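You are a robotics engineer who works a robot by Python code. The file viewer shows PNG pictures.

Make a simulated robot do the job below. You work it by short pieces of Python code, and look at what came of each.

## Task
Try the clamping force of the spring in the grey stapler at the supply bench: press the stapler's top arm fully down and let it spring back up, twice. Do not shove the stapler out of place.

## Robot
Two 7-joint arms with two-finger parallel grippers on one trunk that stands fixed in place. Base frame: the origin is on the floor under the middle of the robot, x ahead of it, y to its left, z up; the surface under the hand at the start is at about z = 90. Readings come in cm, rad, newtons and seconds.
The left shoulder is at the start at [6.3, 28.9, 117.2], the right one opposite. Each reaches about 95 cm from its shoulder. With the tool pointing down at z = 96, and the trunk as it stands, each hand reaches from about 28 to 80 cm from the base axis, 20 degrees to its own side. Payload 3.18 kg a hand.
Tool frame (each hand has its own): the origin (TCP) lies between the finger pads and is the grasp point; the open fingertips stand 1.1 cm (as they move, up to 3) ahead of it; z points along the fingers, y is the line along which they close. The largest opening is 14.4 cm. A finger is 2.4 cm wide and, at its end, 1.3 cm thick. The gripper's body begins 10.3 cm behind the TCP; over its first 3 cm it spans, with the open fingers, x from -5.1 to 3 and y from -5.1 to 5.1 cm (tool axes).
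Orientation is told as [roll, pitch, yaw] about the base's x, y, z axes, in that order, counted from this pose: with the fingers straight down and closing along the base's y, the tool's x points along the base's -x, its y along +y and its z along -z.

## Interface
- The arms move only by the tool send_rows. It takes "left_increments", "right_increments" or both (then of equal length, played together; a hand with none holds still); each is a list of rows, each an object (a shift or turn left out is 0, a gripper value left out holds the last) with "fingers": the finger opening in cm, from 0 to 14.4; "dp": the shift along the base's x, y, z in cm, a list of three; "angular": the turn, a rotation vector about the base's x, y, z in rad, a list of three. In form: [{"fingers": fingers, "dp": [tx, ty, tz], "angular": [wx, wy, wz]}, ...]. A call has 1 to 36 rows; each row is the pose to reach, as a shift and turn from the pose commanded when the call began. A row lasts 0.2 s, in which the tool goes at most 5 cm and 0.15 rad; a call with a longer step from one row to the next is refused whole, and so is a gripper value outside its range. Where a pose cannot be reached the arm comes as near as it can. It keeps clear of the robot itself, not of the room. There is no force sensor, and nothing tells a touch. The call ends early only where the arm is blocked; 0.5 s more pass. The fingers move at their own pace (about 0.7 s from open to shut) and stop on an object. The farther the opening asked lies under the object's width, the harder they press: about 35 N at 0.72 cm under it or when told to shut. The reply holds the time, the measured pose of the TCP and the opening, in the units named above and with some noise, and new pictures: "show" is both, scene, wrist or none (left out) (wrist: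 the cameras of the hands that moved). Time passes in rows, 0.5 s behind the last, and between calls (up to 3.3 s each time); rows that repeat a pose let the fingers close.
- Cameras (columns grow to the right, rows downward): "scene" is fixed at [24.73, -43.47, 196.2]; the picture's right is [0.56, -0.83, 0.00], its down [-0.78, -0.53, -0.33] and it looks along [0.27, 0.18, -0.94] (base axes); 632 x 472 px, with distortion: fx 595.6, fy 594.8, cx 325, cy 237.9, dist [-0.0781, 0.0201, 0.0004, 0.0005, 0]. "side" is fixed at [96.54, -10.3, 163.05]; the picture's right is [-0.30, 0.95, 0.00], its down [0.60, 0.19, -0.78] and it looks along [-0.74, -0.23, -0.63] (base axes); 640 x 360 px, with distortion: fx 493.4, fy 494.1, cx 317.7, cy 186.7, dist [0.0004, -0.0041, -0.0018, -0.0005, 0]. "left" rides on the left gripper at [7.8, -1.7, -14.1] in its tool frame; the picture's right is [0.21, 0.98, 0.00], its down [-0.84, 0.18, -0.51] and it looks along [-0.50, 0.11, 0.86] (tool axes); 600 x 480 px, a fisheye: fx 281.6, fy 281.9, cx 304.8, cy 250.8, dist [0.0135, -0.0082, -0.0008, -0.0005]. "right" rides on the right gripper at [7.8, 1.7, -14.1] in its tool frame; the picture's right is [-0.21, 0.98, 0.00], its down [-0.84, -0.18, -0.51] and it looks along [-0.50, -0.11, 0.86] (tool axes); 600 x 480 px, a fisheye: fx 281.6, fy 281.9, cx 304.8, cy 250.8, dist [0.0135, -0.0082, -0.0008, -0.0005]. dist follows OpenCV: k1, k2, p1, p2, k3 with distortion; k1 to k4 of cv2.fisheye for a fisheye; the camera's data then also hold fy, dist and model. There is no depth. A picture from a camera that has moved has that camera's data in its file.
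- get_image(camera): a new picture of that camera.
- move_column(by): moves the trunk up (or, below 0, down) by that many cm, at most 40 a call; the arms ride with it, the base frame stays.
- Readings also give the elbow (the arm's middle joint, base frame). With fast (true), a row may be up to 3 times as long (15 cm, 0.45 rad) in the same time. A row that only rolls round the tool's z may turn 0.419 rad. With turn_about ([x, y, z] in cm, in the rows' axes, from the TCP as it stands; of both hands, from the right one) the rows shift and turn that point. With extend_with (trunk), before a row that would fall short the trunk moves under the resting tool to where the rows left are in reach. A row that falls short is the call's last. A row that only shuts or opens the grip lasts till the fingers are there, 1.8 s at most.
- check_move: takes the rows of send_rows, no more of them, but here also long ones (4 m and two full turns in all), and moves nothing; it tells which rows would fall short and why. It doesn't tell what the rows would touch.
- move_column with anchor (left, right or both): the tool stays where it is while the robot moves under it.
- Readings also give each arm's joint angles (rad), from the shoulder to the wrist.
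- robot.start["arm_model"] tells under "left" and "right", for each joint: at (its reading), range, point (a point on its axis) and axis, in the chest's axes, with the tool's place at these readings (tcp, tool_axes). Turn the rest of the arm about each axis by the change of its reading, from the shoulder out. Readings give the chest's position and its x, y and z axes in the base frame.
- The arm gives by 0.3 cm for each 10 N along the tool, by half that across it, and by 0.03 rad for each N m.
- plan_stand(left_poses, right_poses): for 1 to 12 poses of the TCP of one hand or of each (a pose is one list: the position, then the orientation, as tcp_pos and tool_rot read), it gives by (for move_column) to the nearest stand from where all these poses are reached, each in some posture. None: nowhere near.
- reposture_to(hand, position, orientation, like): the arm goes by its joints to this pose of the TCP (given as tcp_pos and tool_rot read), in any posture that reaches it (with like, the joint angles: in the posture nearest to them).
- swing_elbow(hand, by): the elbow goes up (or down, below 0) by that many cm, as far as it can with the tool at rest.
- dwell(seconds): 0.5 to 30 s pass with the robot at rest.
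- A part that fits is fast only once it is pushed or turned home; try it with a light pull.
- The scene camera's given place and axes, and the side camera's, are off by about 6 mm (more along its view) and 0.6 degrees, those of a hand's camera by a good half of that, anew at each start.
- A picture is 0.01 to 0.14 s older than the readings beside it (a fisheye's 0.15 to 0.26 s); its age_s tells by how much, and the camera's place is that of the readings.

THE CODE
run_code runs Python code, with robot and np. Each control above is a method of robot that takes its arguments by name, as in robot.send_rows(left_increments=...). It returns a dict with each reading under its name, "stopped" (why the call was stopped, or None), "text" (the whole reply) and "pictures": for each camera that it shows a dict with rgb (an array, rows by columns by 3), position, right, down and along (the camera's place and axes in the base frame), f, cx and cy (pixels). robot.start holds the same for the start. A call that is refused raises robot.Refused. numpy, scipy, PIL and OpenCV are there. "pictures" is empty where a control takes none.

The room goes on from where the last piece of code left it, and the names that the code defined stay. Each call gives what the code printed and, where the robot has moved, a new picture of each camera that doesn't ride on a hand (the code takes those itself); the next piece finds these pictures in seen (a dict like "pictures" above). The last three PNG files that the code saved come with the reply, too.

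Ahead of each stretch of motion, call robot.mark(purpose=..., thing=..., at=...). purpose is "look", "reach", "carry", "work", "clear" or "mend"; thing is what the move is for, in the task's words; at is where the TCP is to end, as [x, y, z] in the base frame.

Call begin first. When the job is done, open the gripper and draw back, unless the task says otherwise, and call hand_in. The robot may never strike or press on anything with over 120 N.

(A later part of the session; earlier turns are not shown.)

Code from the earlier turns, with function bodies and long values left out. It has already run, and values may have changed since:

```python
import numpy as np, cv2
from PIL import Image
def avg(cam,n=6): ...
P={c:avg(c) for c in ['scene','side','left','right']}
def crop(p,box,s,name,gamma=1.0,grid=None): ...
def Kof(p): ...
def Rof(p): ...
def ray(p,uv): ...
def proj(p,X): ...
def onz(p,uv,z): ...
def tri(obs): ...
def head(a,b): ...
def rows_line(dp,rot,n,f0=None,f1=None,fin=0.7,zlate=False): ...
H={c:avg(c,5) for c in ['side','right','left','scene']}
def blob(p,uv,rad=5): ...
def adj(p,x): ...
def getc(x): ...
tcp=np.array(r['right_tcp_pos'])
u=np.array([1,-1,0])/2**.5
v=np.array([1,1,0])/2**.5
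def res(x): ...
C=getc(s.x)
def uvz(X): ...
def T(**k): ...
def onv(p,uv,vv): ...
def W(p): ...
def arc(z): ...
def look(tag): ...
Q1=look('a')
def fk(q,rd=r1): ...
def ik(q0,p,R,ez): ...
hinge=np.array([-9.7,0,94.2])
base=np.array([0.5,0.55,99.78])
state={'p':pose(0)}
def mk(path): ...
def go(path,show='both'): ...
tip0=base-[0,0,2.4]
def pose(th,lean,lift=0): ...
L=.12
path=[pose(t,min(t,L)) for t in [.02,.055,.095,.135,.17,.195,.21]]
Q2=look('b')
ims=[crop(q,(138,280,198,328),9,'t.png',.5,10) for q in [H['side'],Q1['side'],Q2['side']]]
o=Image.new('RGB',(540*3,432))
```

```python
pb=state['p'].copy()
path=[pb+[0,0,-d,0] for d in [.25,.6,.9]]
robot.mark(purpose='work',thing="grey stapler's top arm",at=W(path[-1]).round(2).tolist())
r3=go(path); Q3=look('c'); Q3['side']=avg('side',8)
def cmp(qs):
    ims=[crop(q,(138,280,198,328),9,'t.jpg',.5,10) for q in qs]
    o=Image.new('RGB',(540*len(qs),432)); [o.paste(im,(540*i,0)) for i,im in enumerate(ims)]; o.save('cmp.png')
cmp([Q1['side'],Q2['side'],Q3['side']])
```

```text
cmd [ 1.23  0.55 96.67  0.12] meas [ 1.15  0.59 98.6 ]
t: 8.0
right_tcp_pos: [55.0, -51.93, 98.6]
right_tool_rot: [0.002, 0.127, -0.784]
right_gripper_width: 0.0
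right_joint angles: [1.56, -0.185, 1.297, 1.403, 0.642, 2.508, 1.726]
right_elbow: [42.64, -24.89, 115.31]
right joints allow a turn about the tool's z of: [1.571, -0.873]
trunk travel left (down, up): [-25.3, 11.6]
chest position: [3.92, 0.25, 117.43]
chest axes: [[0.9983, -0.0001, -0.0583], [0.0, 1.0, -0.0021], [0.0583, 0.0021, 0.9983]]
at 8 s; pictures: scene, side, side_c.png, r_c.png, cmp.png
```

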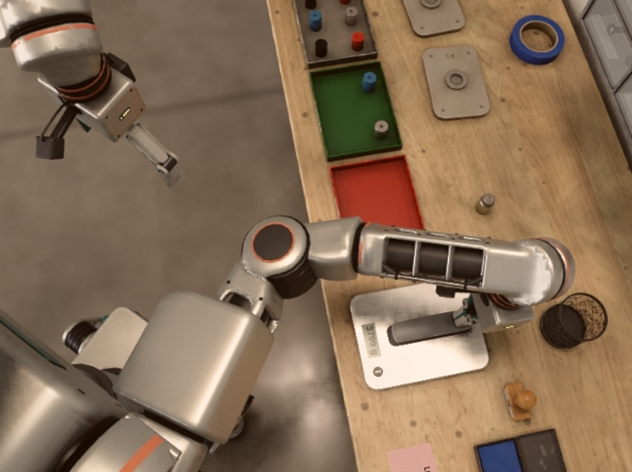

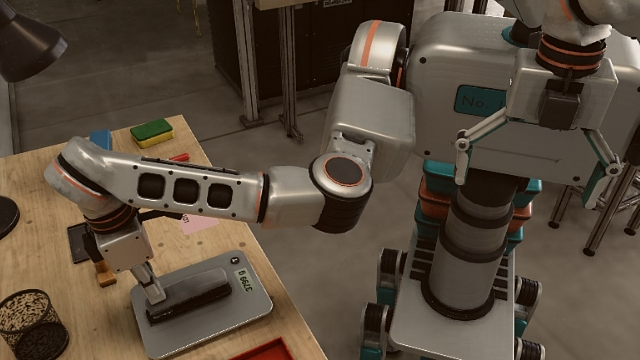

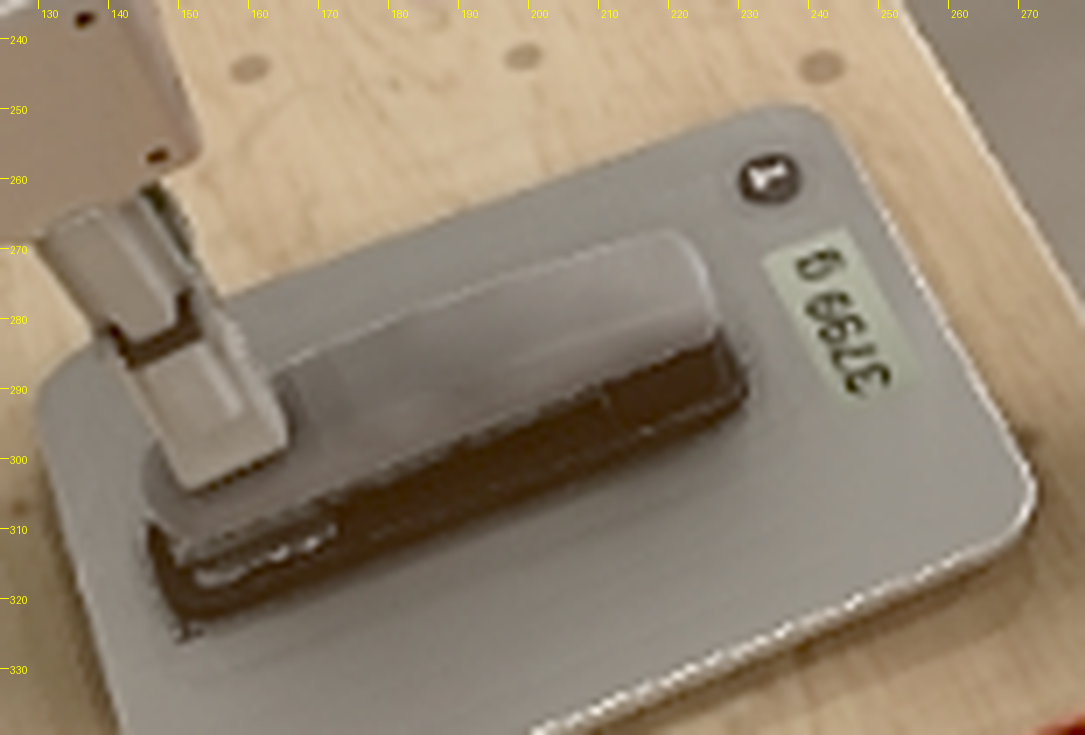

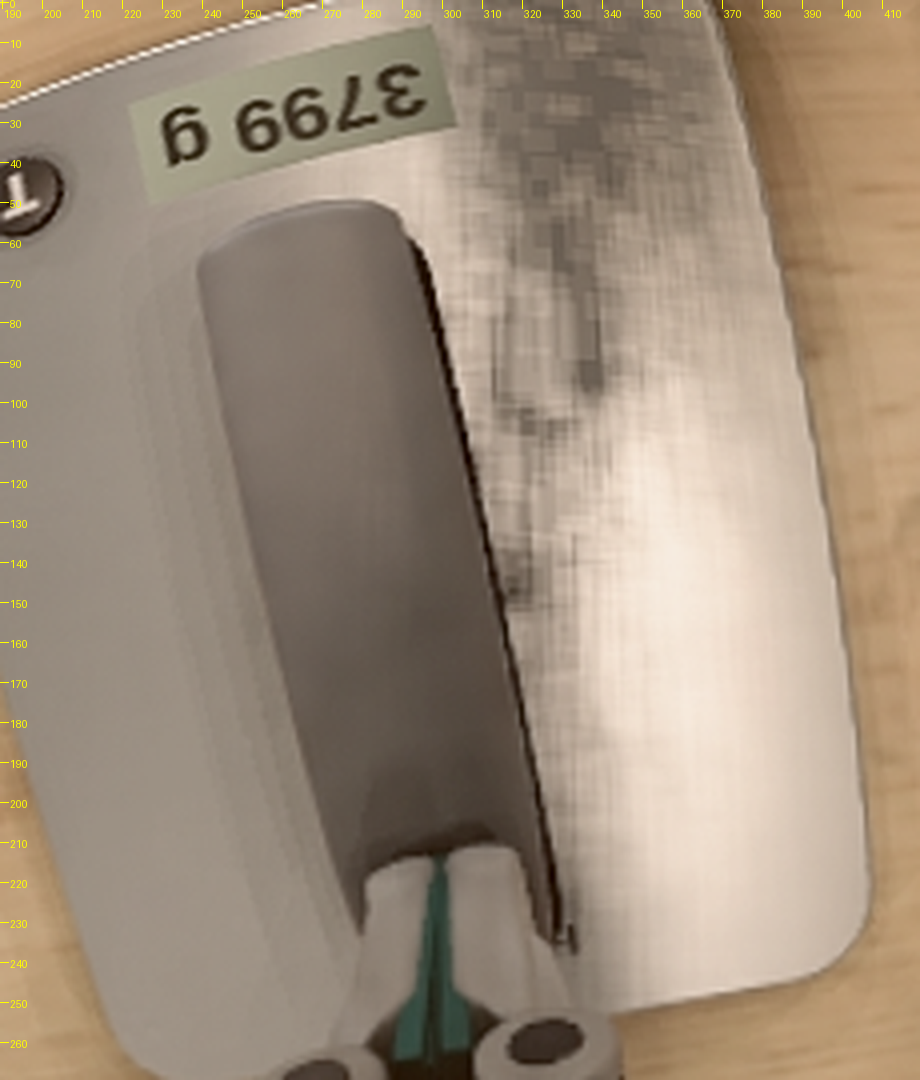

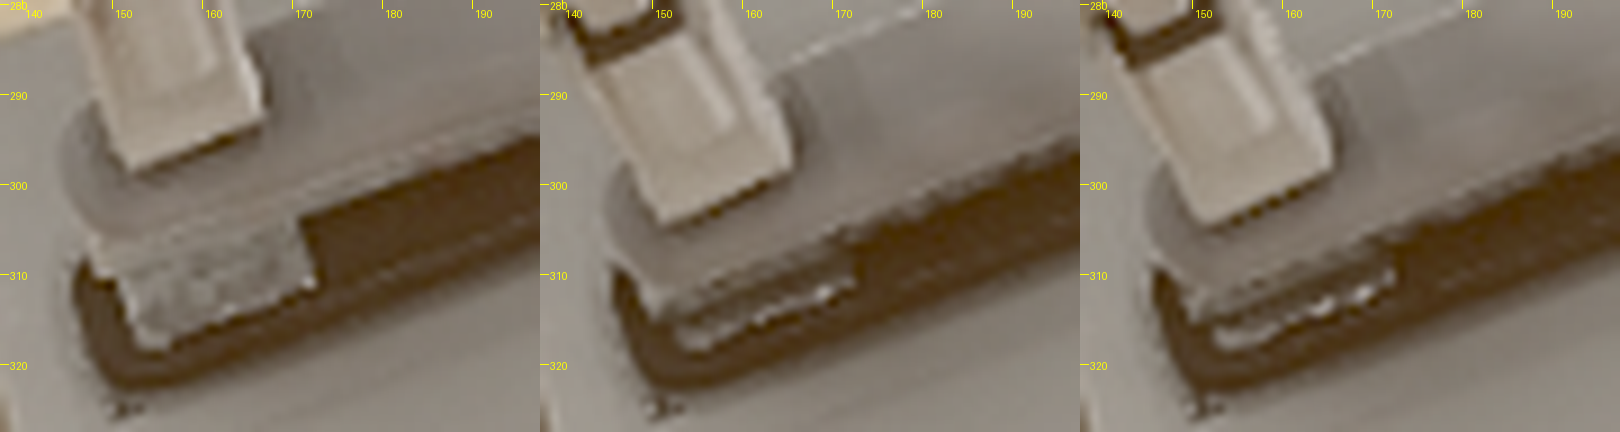

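```python
A=avg('side',24)
def rect(p,vv,name=None,s=70):
    us=np.arange(4.5,-12.5,-1/s); zs=np.arange(99,90.5,-1/s)
    U,Z=np.meshgrid(us,zs); Xs=tcp*[1,1,0]+U[...,None]*u+vv*v+Z[...,None]*[0,0,1]
    uv=proj(C['side'],Xs.reshape(-1,3)).reshape(U.shape+(2,)).astype(np.float32)
    im=cv2.remap(p['rgb'],uv[...,0],uv[...,1],cv2.INTER_CUBIC); im=(255*np.clip(im/170.,0,1)**.65).astype(np.uint8).copy()
    for z in range(91,99): y=int((99-z)*s); cv2.line(im,(0,y),(20,y),(255,255,0)); cv2.putText(im,str(z),(22,y+4),0,.4,(255,255,0))
    for a in range(-12,5): x=int((4.5-a)*s); cv2.line(im,(x,0),(x,12),(255,255,0)); cv2.putText(im,str(a),(x+2,22),0,.4,(255,255,0))
    return im
Image.fromarray(np.vstack([rect(P['side'],1.7),rect(A,1.7)])).save('rect.png')
crop(A,(138,260,238,330),12,'big.png',.45,10)
```

```text
at 8 s; pictures: rect.png, big.png
```

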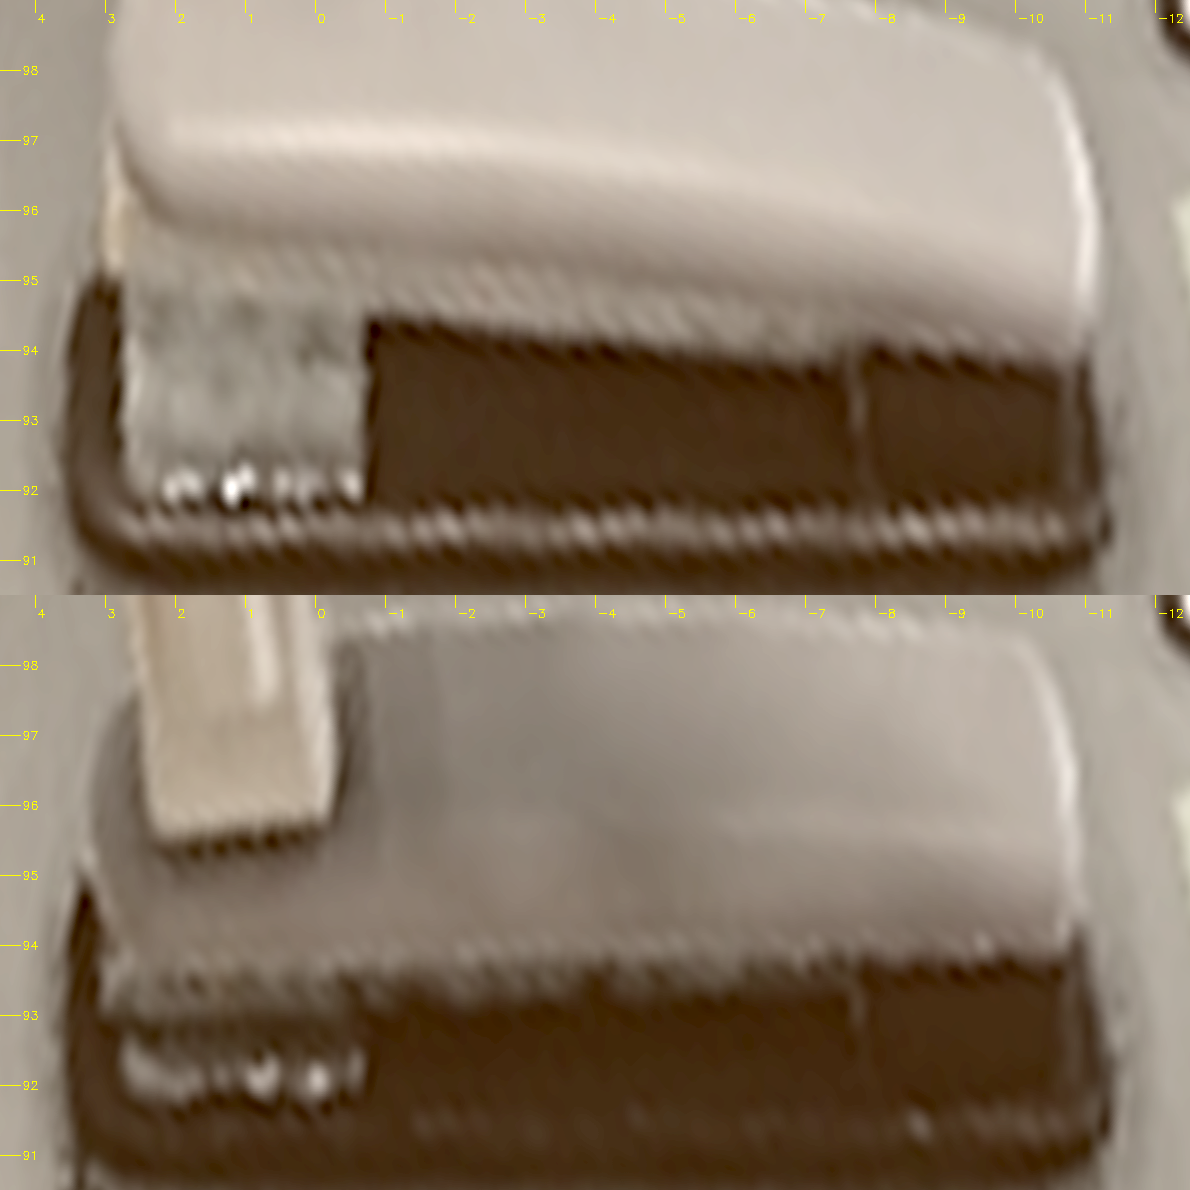

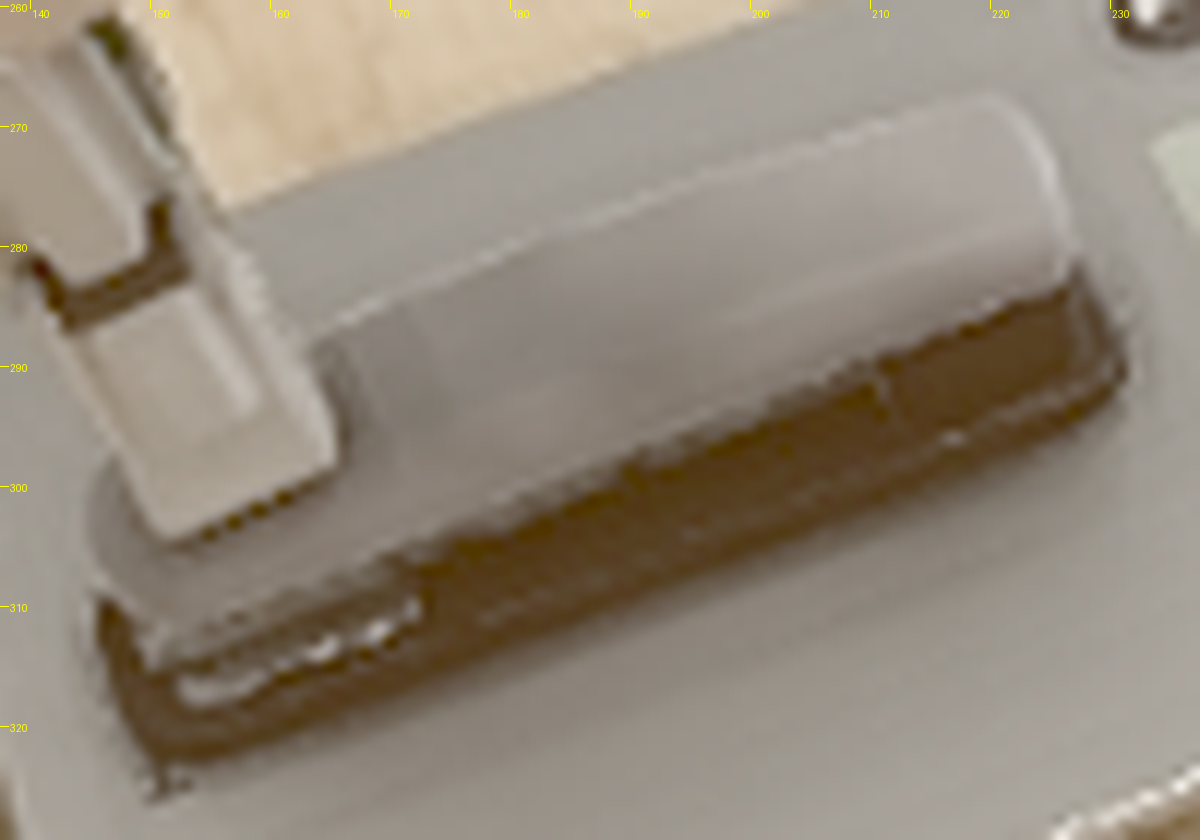

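```python
path=[np.array([1.2,.55,97.2,L]),np.array([1.15,.55,98.2,L]),pose(.05,L),pose(-.04,L),pose(-.04,L,.85),pose(-.04,L,1.3)]
print(np.array(path))
robot.mark(purpose='work',thing="grey stapler's top arm: let it spring back up",at=W(path[-1]).round(2).tolist())
r4=go(path); Q4=look('d')
Image.fromarray(np.vstack([rect(H['side'],1.7),rect(Q4['side'],1.7)])).save('rect.png')
```

```text
[[  1.2    0.55  97.2    0.12]
 [  1.15   0.55  98.2    0.12]
 [  0.93   0.55  99.25   0.12]
 [  0.65   0.55 100.17   0.12]
 [  0.65   0.55 101.02   0.12]
 [  0.65   0.55 101.47   0.12]]
cmd [  0.65   0.55 101.47   0.12] meas [  0.55   0.79 101.52]
t: 9.8
right_tcp_pos: [54.72, -51.36, 101.52]
right_tool_rot: [0.003, 0.121, -0.785]
right_gripper_width: 0.0
right_joint angles: [1.632, -0.206, 1.309, 1.426, 0.557, 2.522, 1.695]
right_elbow: [42.21, -24.38, 118.09]
right joints allow a turn about the tool's z of: [1.571, -0.175]
trunk travel left (down, up): [-25.3, 11.6]
chest position: [4.31, 0.1, 117.4]
chest axes: [[0.9981, 0.0, -0.0612], [0.0, 1.0, 0.0], [0.0612, 0.0, 0.9981]]
at 10 s; pictures: scene, side, side_d.png, r_d.png, rect.png
```

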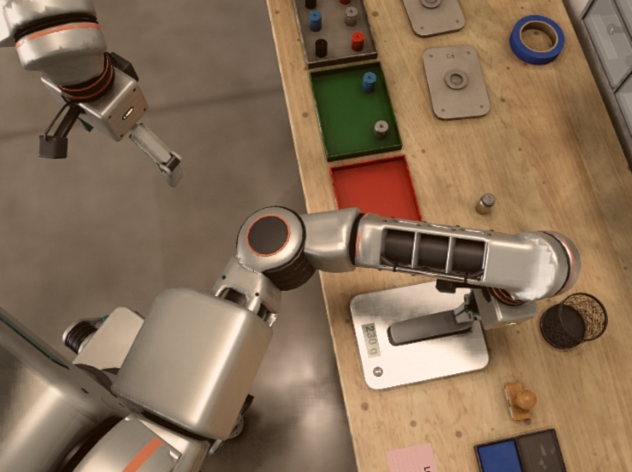

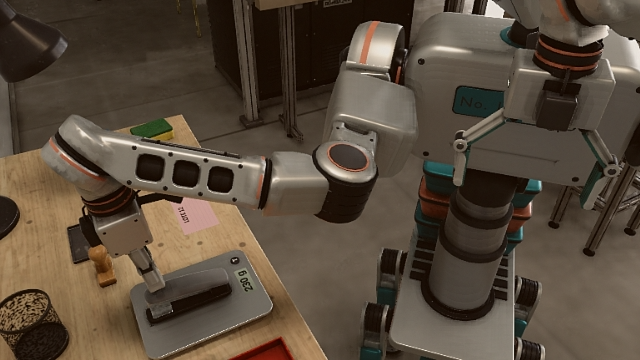

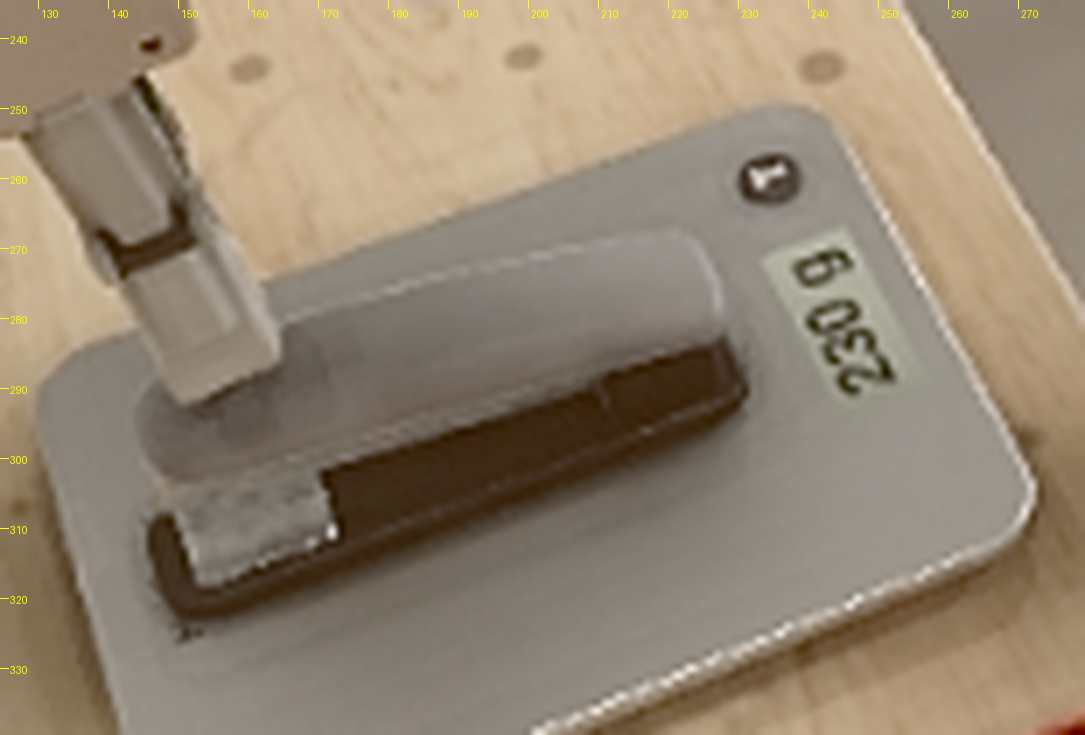

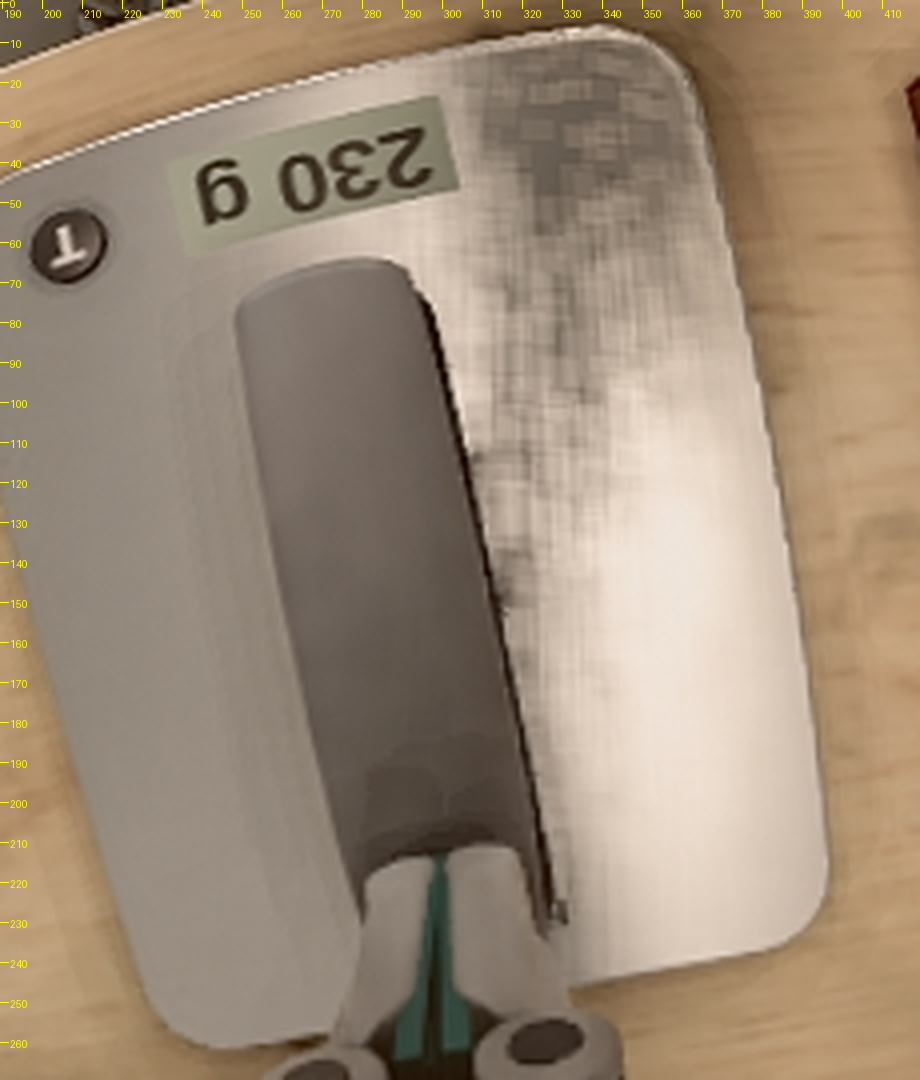

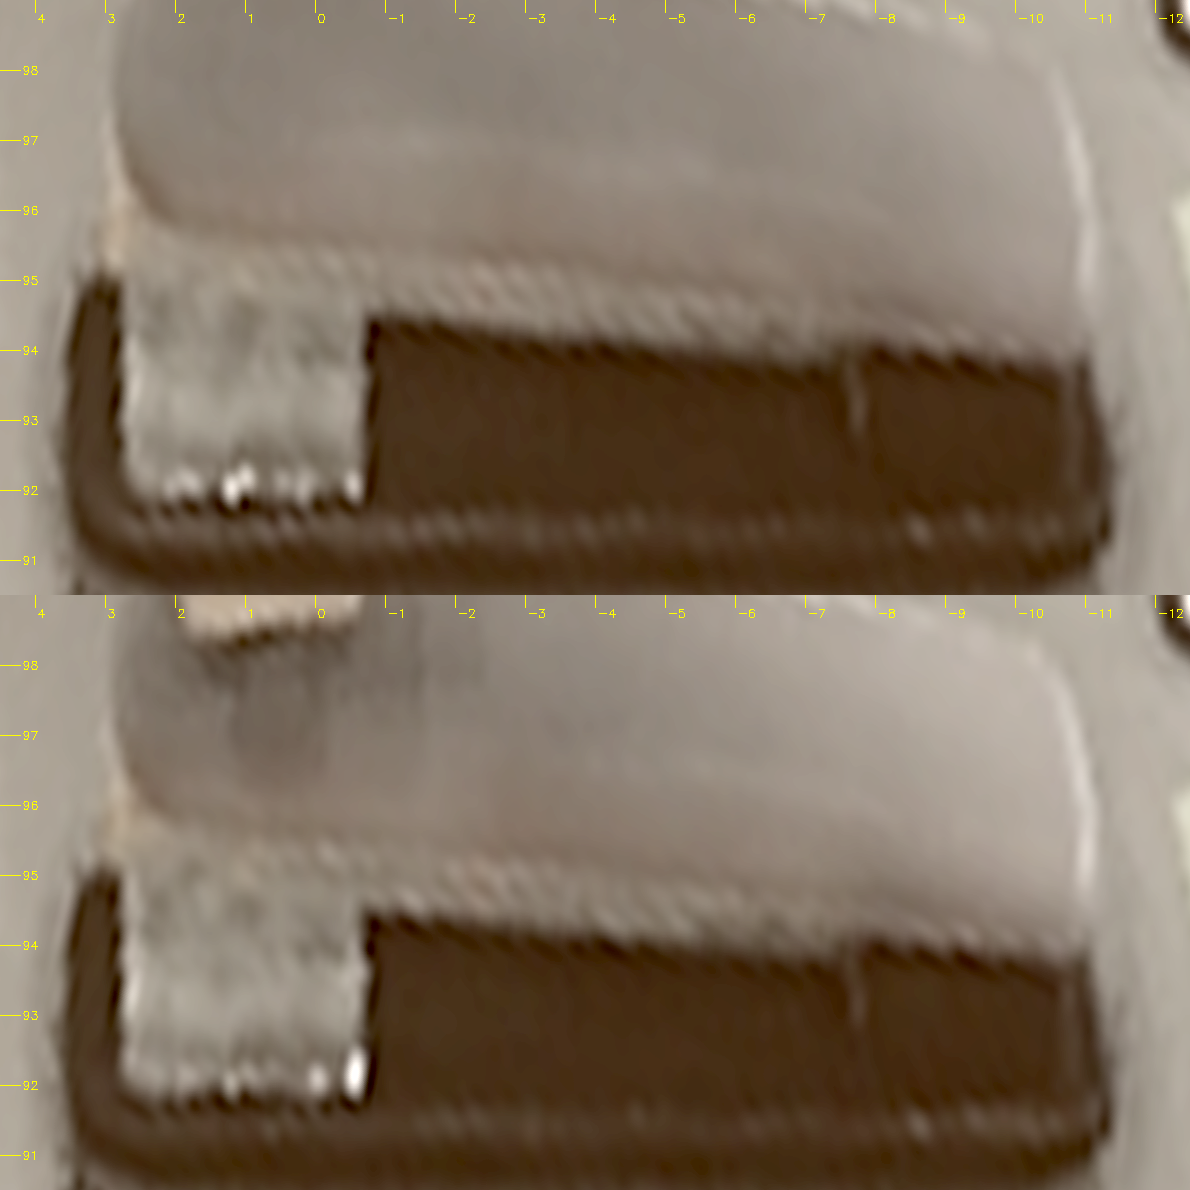

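```python
path=[np.array([a,.48,z,L]) for a,z in [(.65,101.15),(.68,100.5),(.82,99.8),(1.0,99.1),(1.15,98.4),(1.2,97.8),(1.22,97.45),(1.22,97.3)]]
robot.mark(purpose='work',thing="grey stapler's top arm",at=W(path[-1]).round(2).tolist())
r5=go(path); Q5=look('e')
Image.fromarray(np.vstack([rect(A,1.7),rect(Q5['side'],1.7)])).save('rect.png')
```

```text
cmd [ 1.22  0.48 97.3   0.12] meas [ 1.13  0.64 98.69]
t: 11.8
right_tcp_pos: [55.02, -51.88, 98.69]
right_tool_rot: [0.004, 0.125, -0.787]
right_gripper_width: 0.0
right_joint angles: [1.555, -0.185, 1.288, 1.41, 0.639, 2.524, 1.71]
right_elbow: [42.62, -25.18, 115.42]
right joints allow a turn about the tool's z of: [1.571, -0.698]
trunk travel left (down, up): [-25.3, 11.6]
chest position: [4.13, 0.17, 117.38]
chest axes: [[0.9982, -0.0001, -0.0592], [0.0, 1.0, -0.0016], [0.0592, 0.0016, 0.9982]]
at 12 s; pictures: scene, side, side_e.png, r_e.png, rect.png
```

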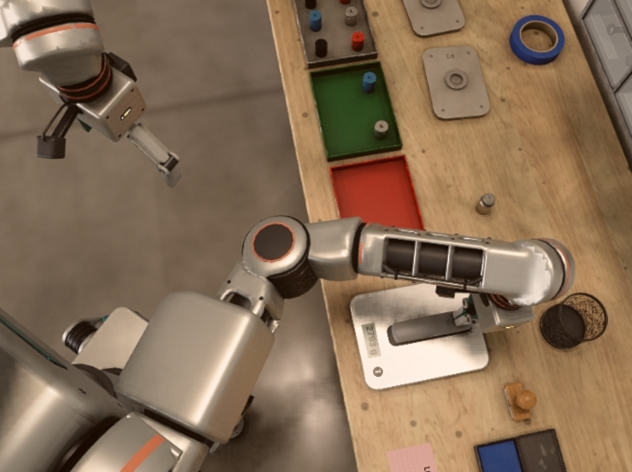

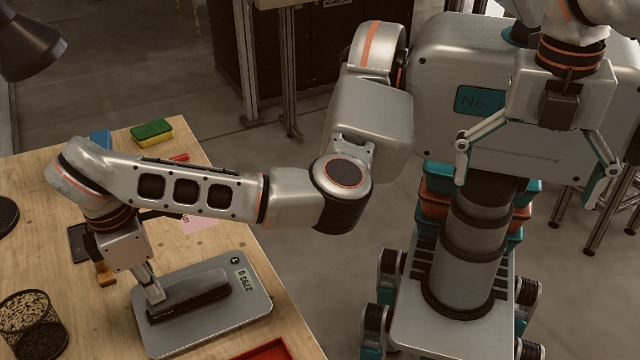

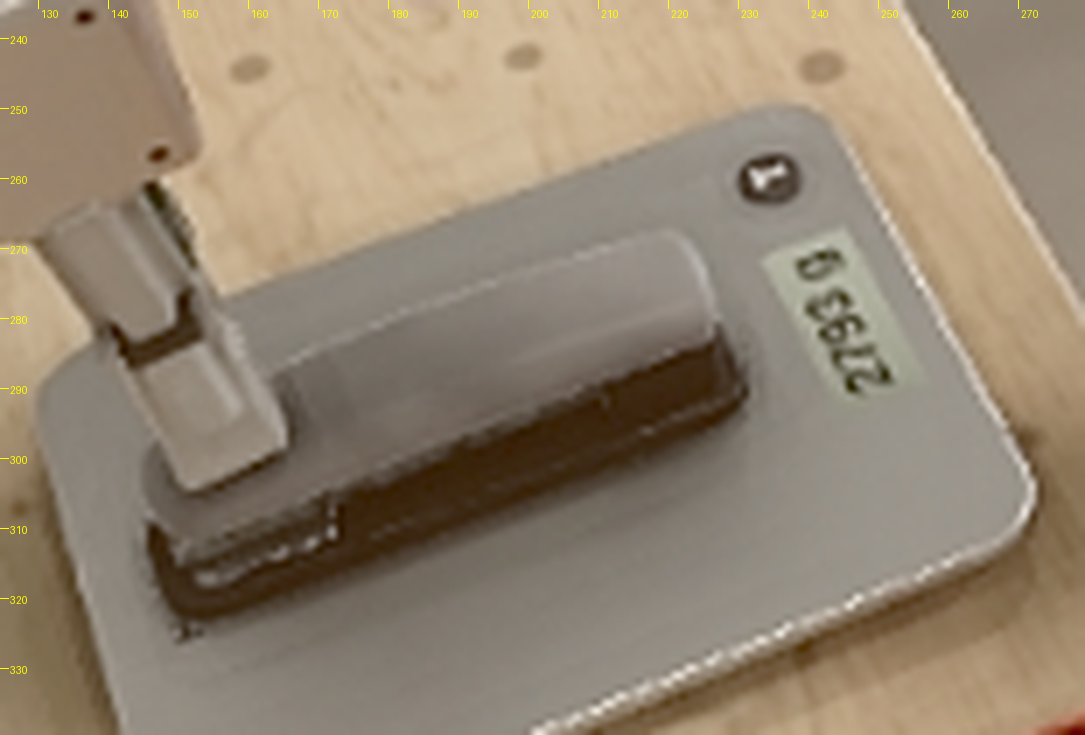

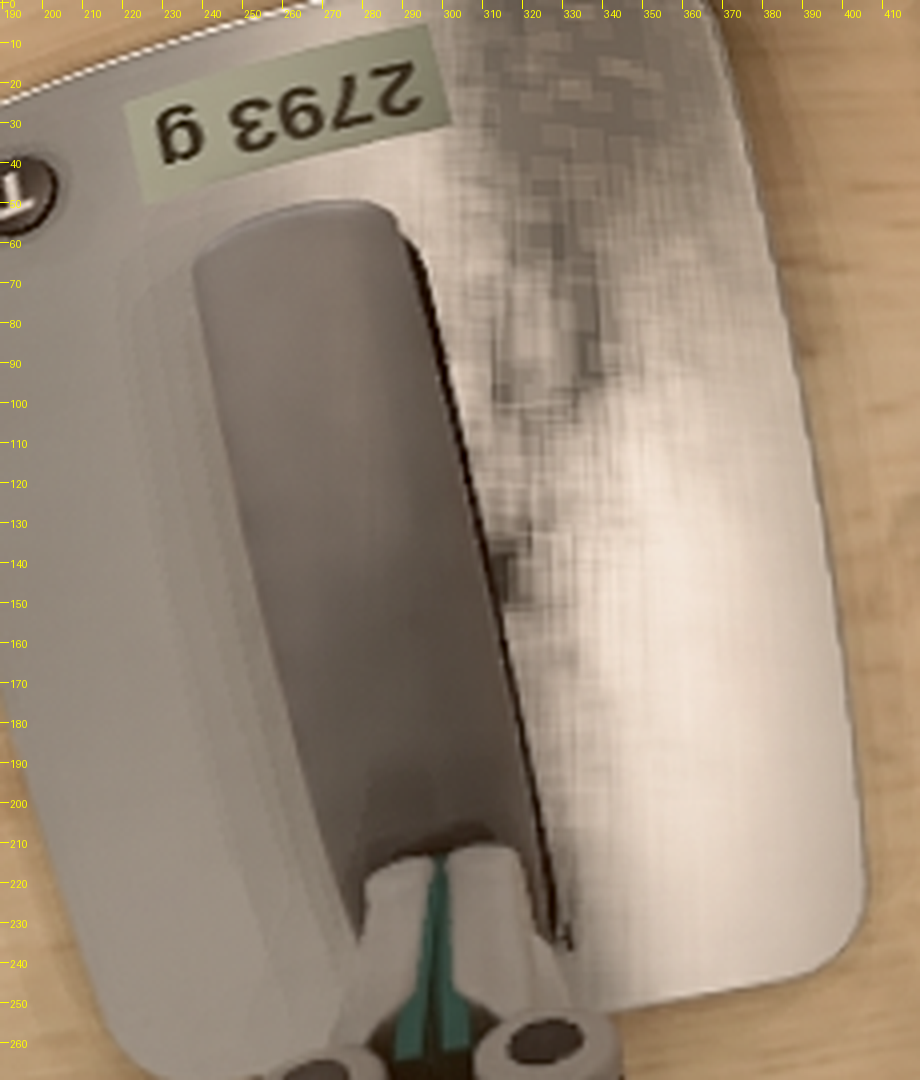

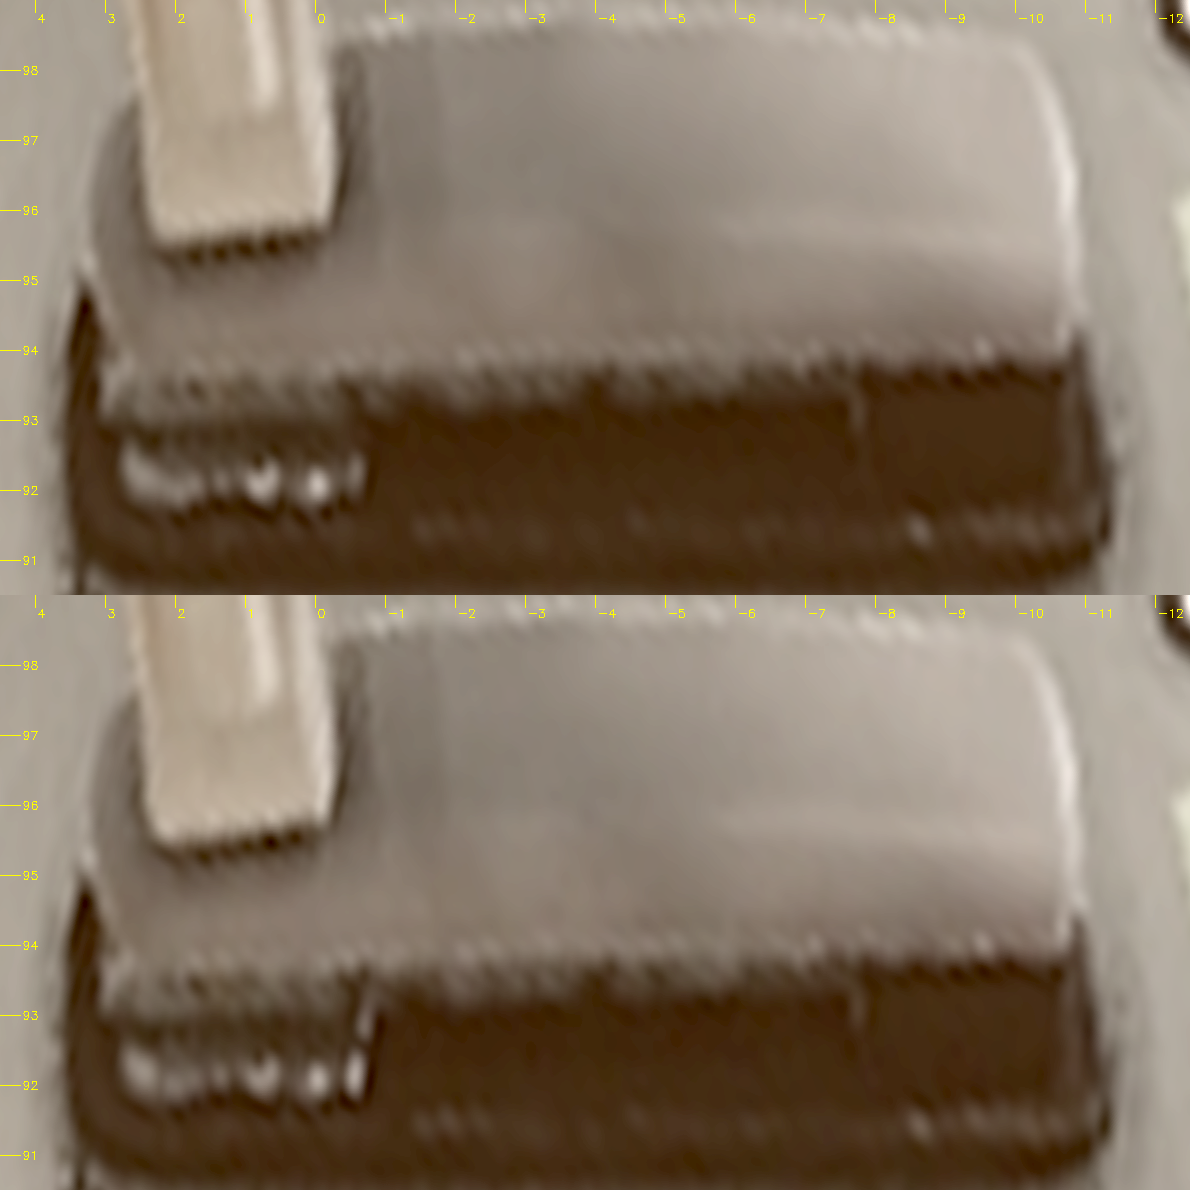

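```python
pts_=[(1.2,.48,97.7),(1.12,.48,98.6),(.85,.48,99.6),(.65,.48,100.8),(.6,.3,102.6),(.5,-.5,105),(.4,-1.8,107.6),(.3,-3.3,110),(.2,-4.7,111.7),(.1,-5.6,112.7),(.1,-6,113)]
path=[np.array([a,b,z,L]) for a,b,z in pts_]
rows=mk(path)
for rw,f in zip(rows,[0,0,0,0,0,3,6.5,10,13,14.4,14.4]): rw['fingers']=f
c=robot.check_move(right_increments=rows)['text']; print(c)
if c.startswith('every row'):
    robot.mark(purpose='clear',thing='grey stapler',at=W(path[-1]).round(2).tolist())
    r6=robot.send_rows(right_increments=rows,show='both'); state['p']=path[-1]; print(r6['text'])
    Q6=look('f')
    Image.fromarray(np.vstack([rect(P['side'],1.7),rect(Q6['side'],1.7)])).save('rect.png')
```

```text
every row is in reach
t: 14.4
left_tcp_pos: [41.8, -0.21, 122.72]
left_tool_rot: [-0.001, -0.002, 0.003]
left_gripper_width: 14.41
left_joint angles: [2.267, 0.168, -1.489, 1.518, -1.717, 2.204, -2.477]
left_elbow: [35.2, 31.64, 139.22]
right_tcp_pos: [49.48, -55.83, 113.06]
right_tool_rot: [0.001, 0.124, -0.783]
right_gripper_width: 14.39
right_joint angles: [1.876, -0.115, 1.326, 1.391, 0.216, 2.62, 1.482]
right_elbow: [41.48, -27.75, 126.95]
right joints allow a turn about the tool's z of: [1.745, 0.0]
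trunk travel left (down, up): [-25.3, 11.6]
chest position: [4.1, -0.0, 117.76]
chest axes: [[0.9984, 0.0, -0.0565], [0.0, 1.0, 0.0], [0.0565, 0.0, 0.9984]]
at 14 s; pictures: scene, side, side_f.png, r_f.png, rect.png
```

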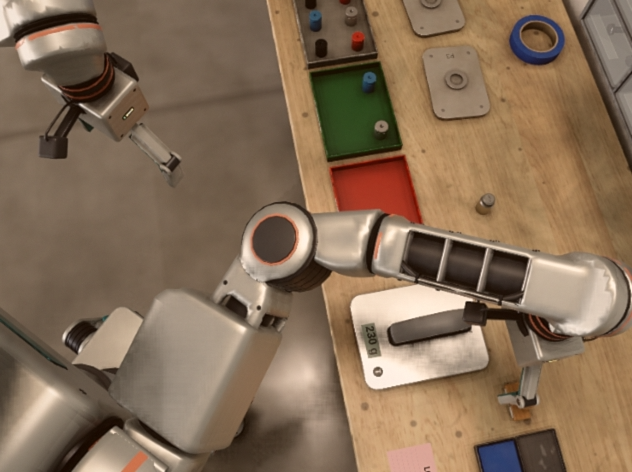

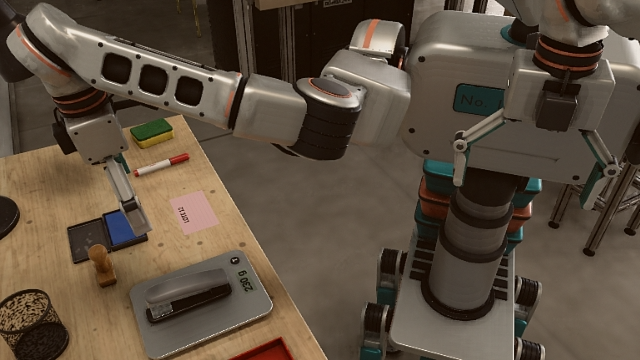

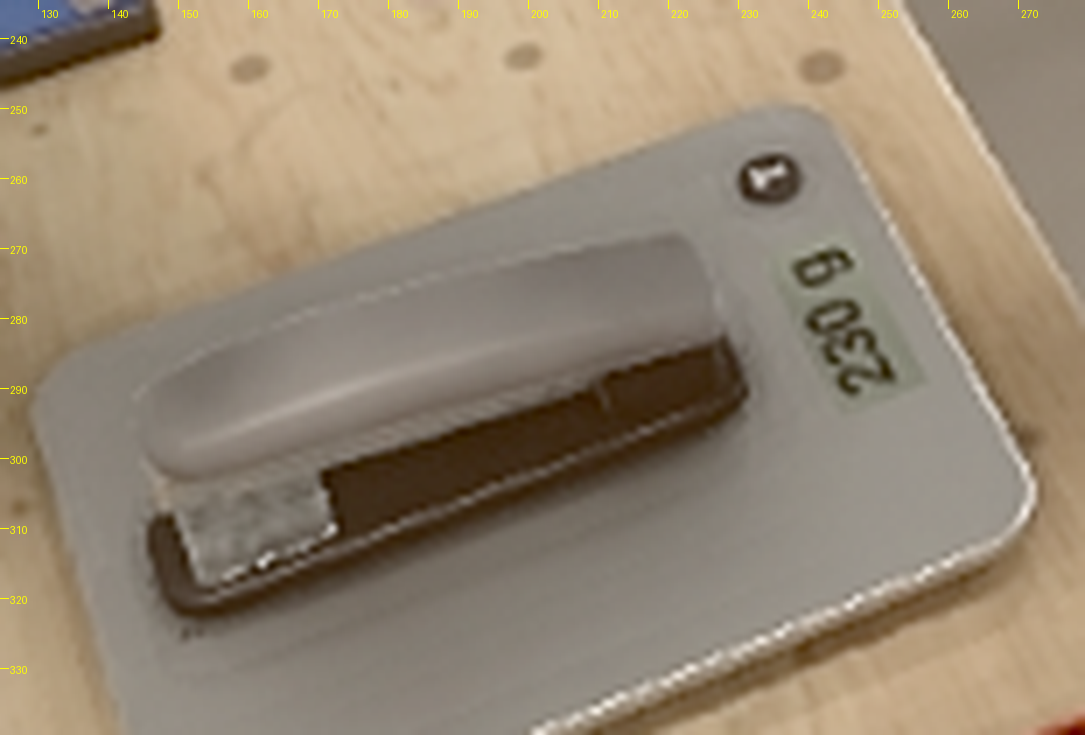

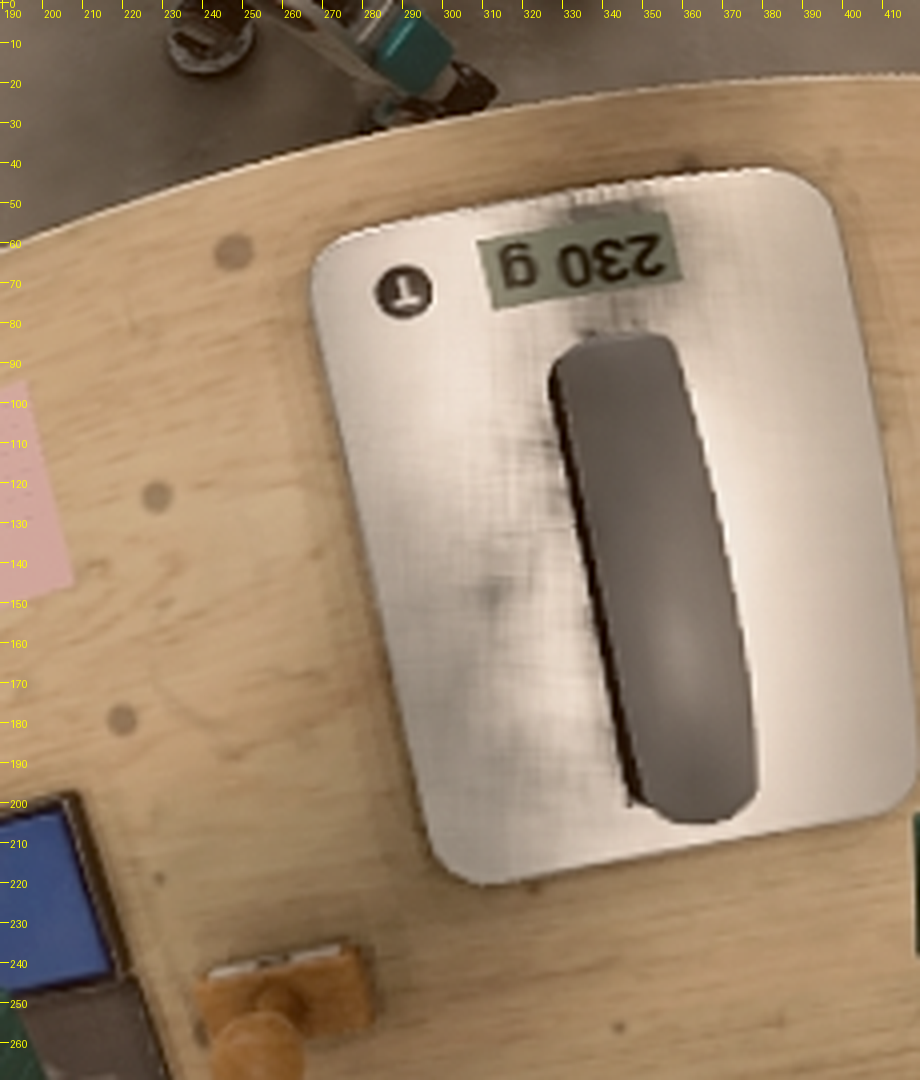

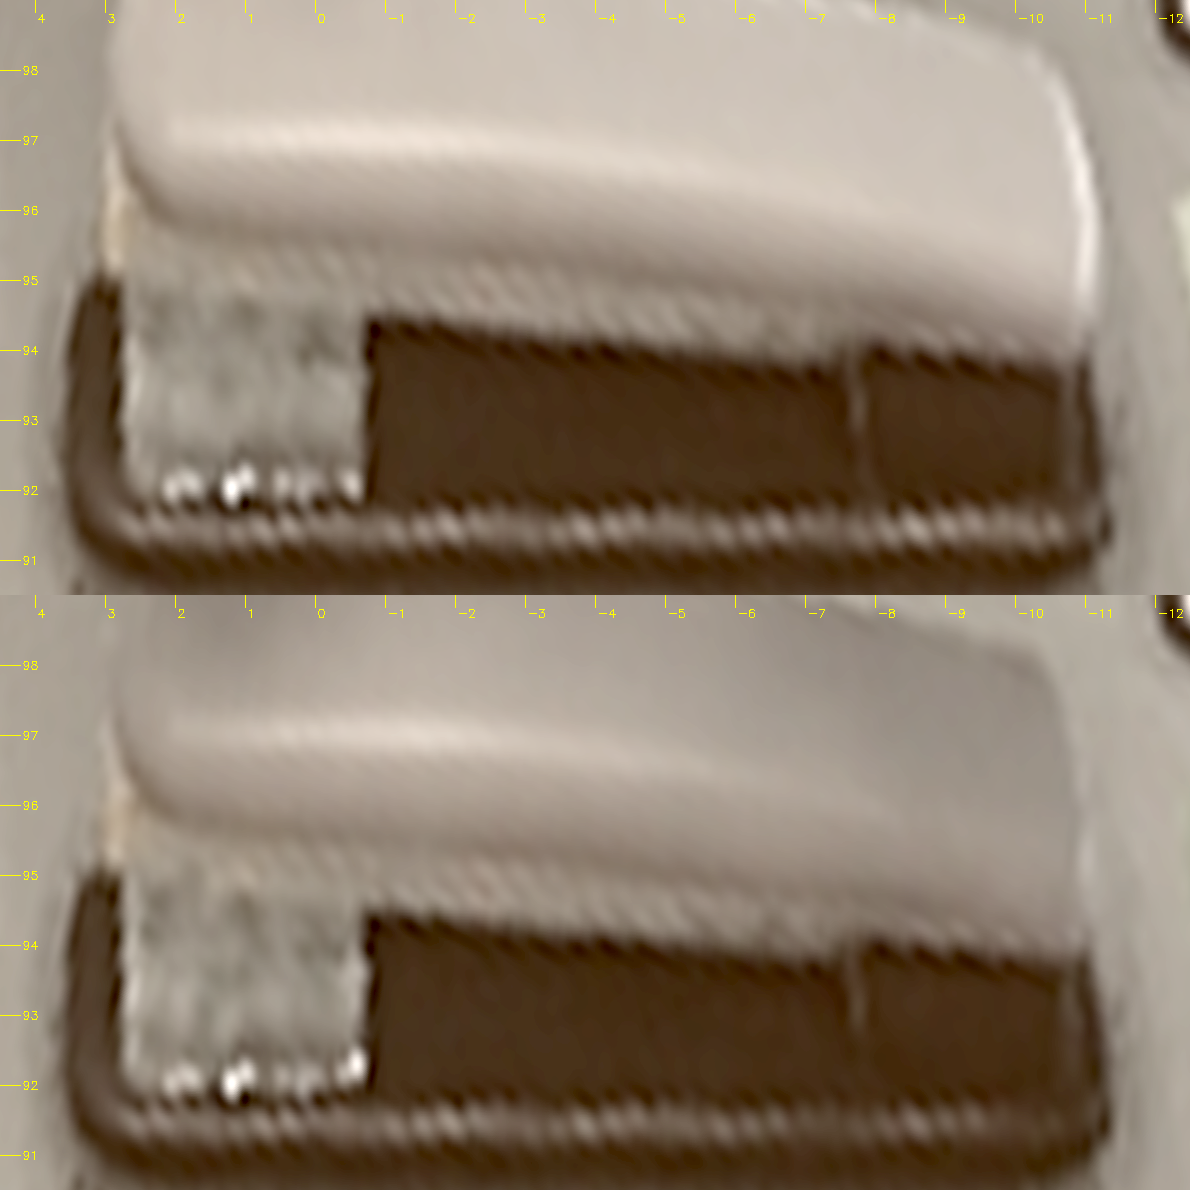

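Request:
hand_in()

```text
Handed in.
```

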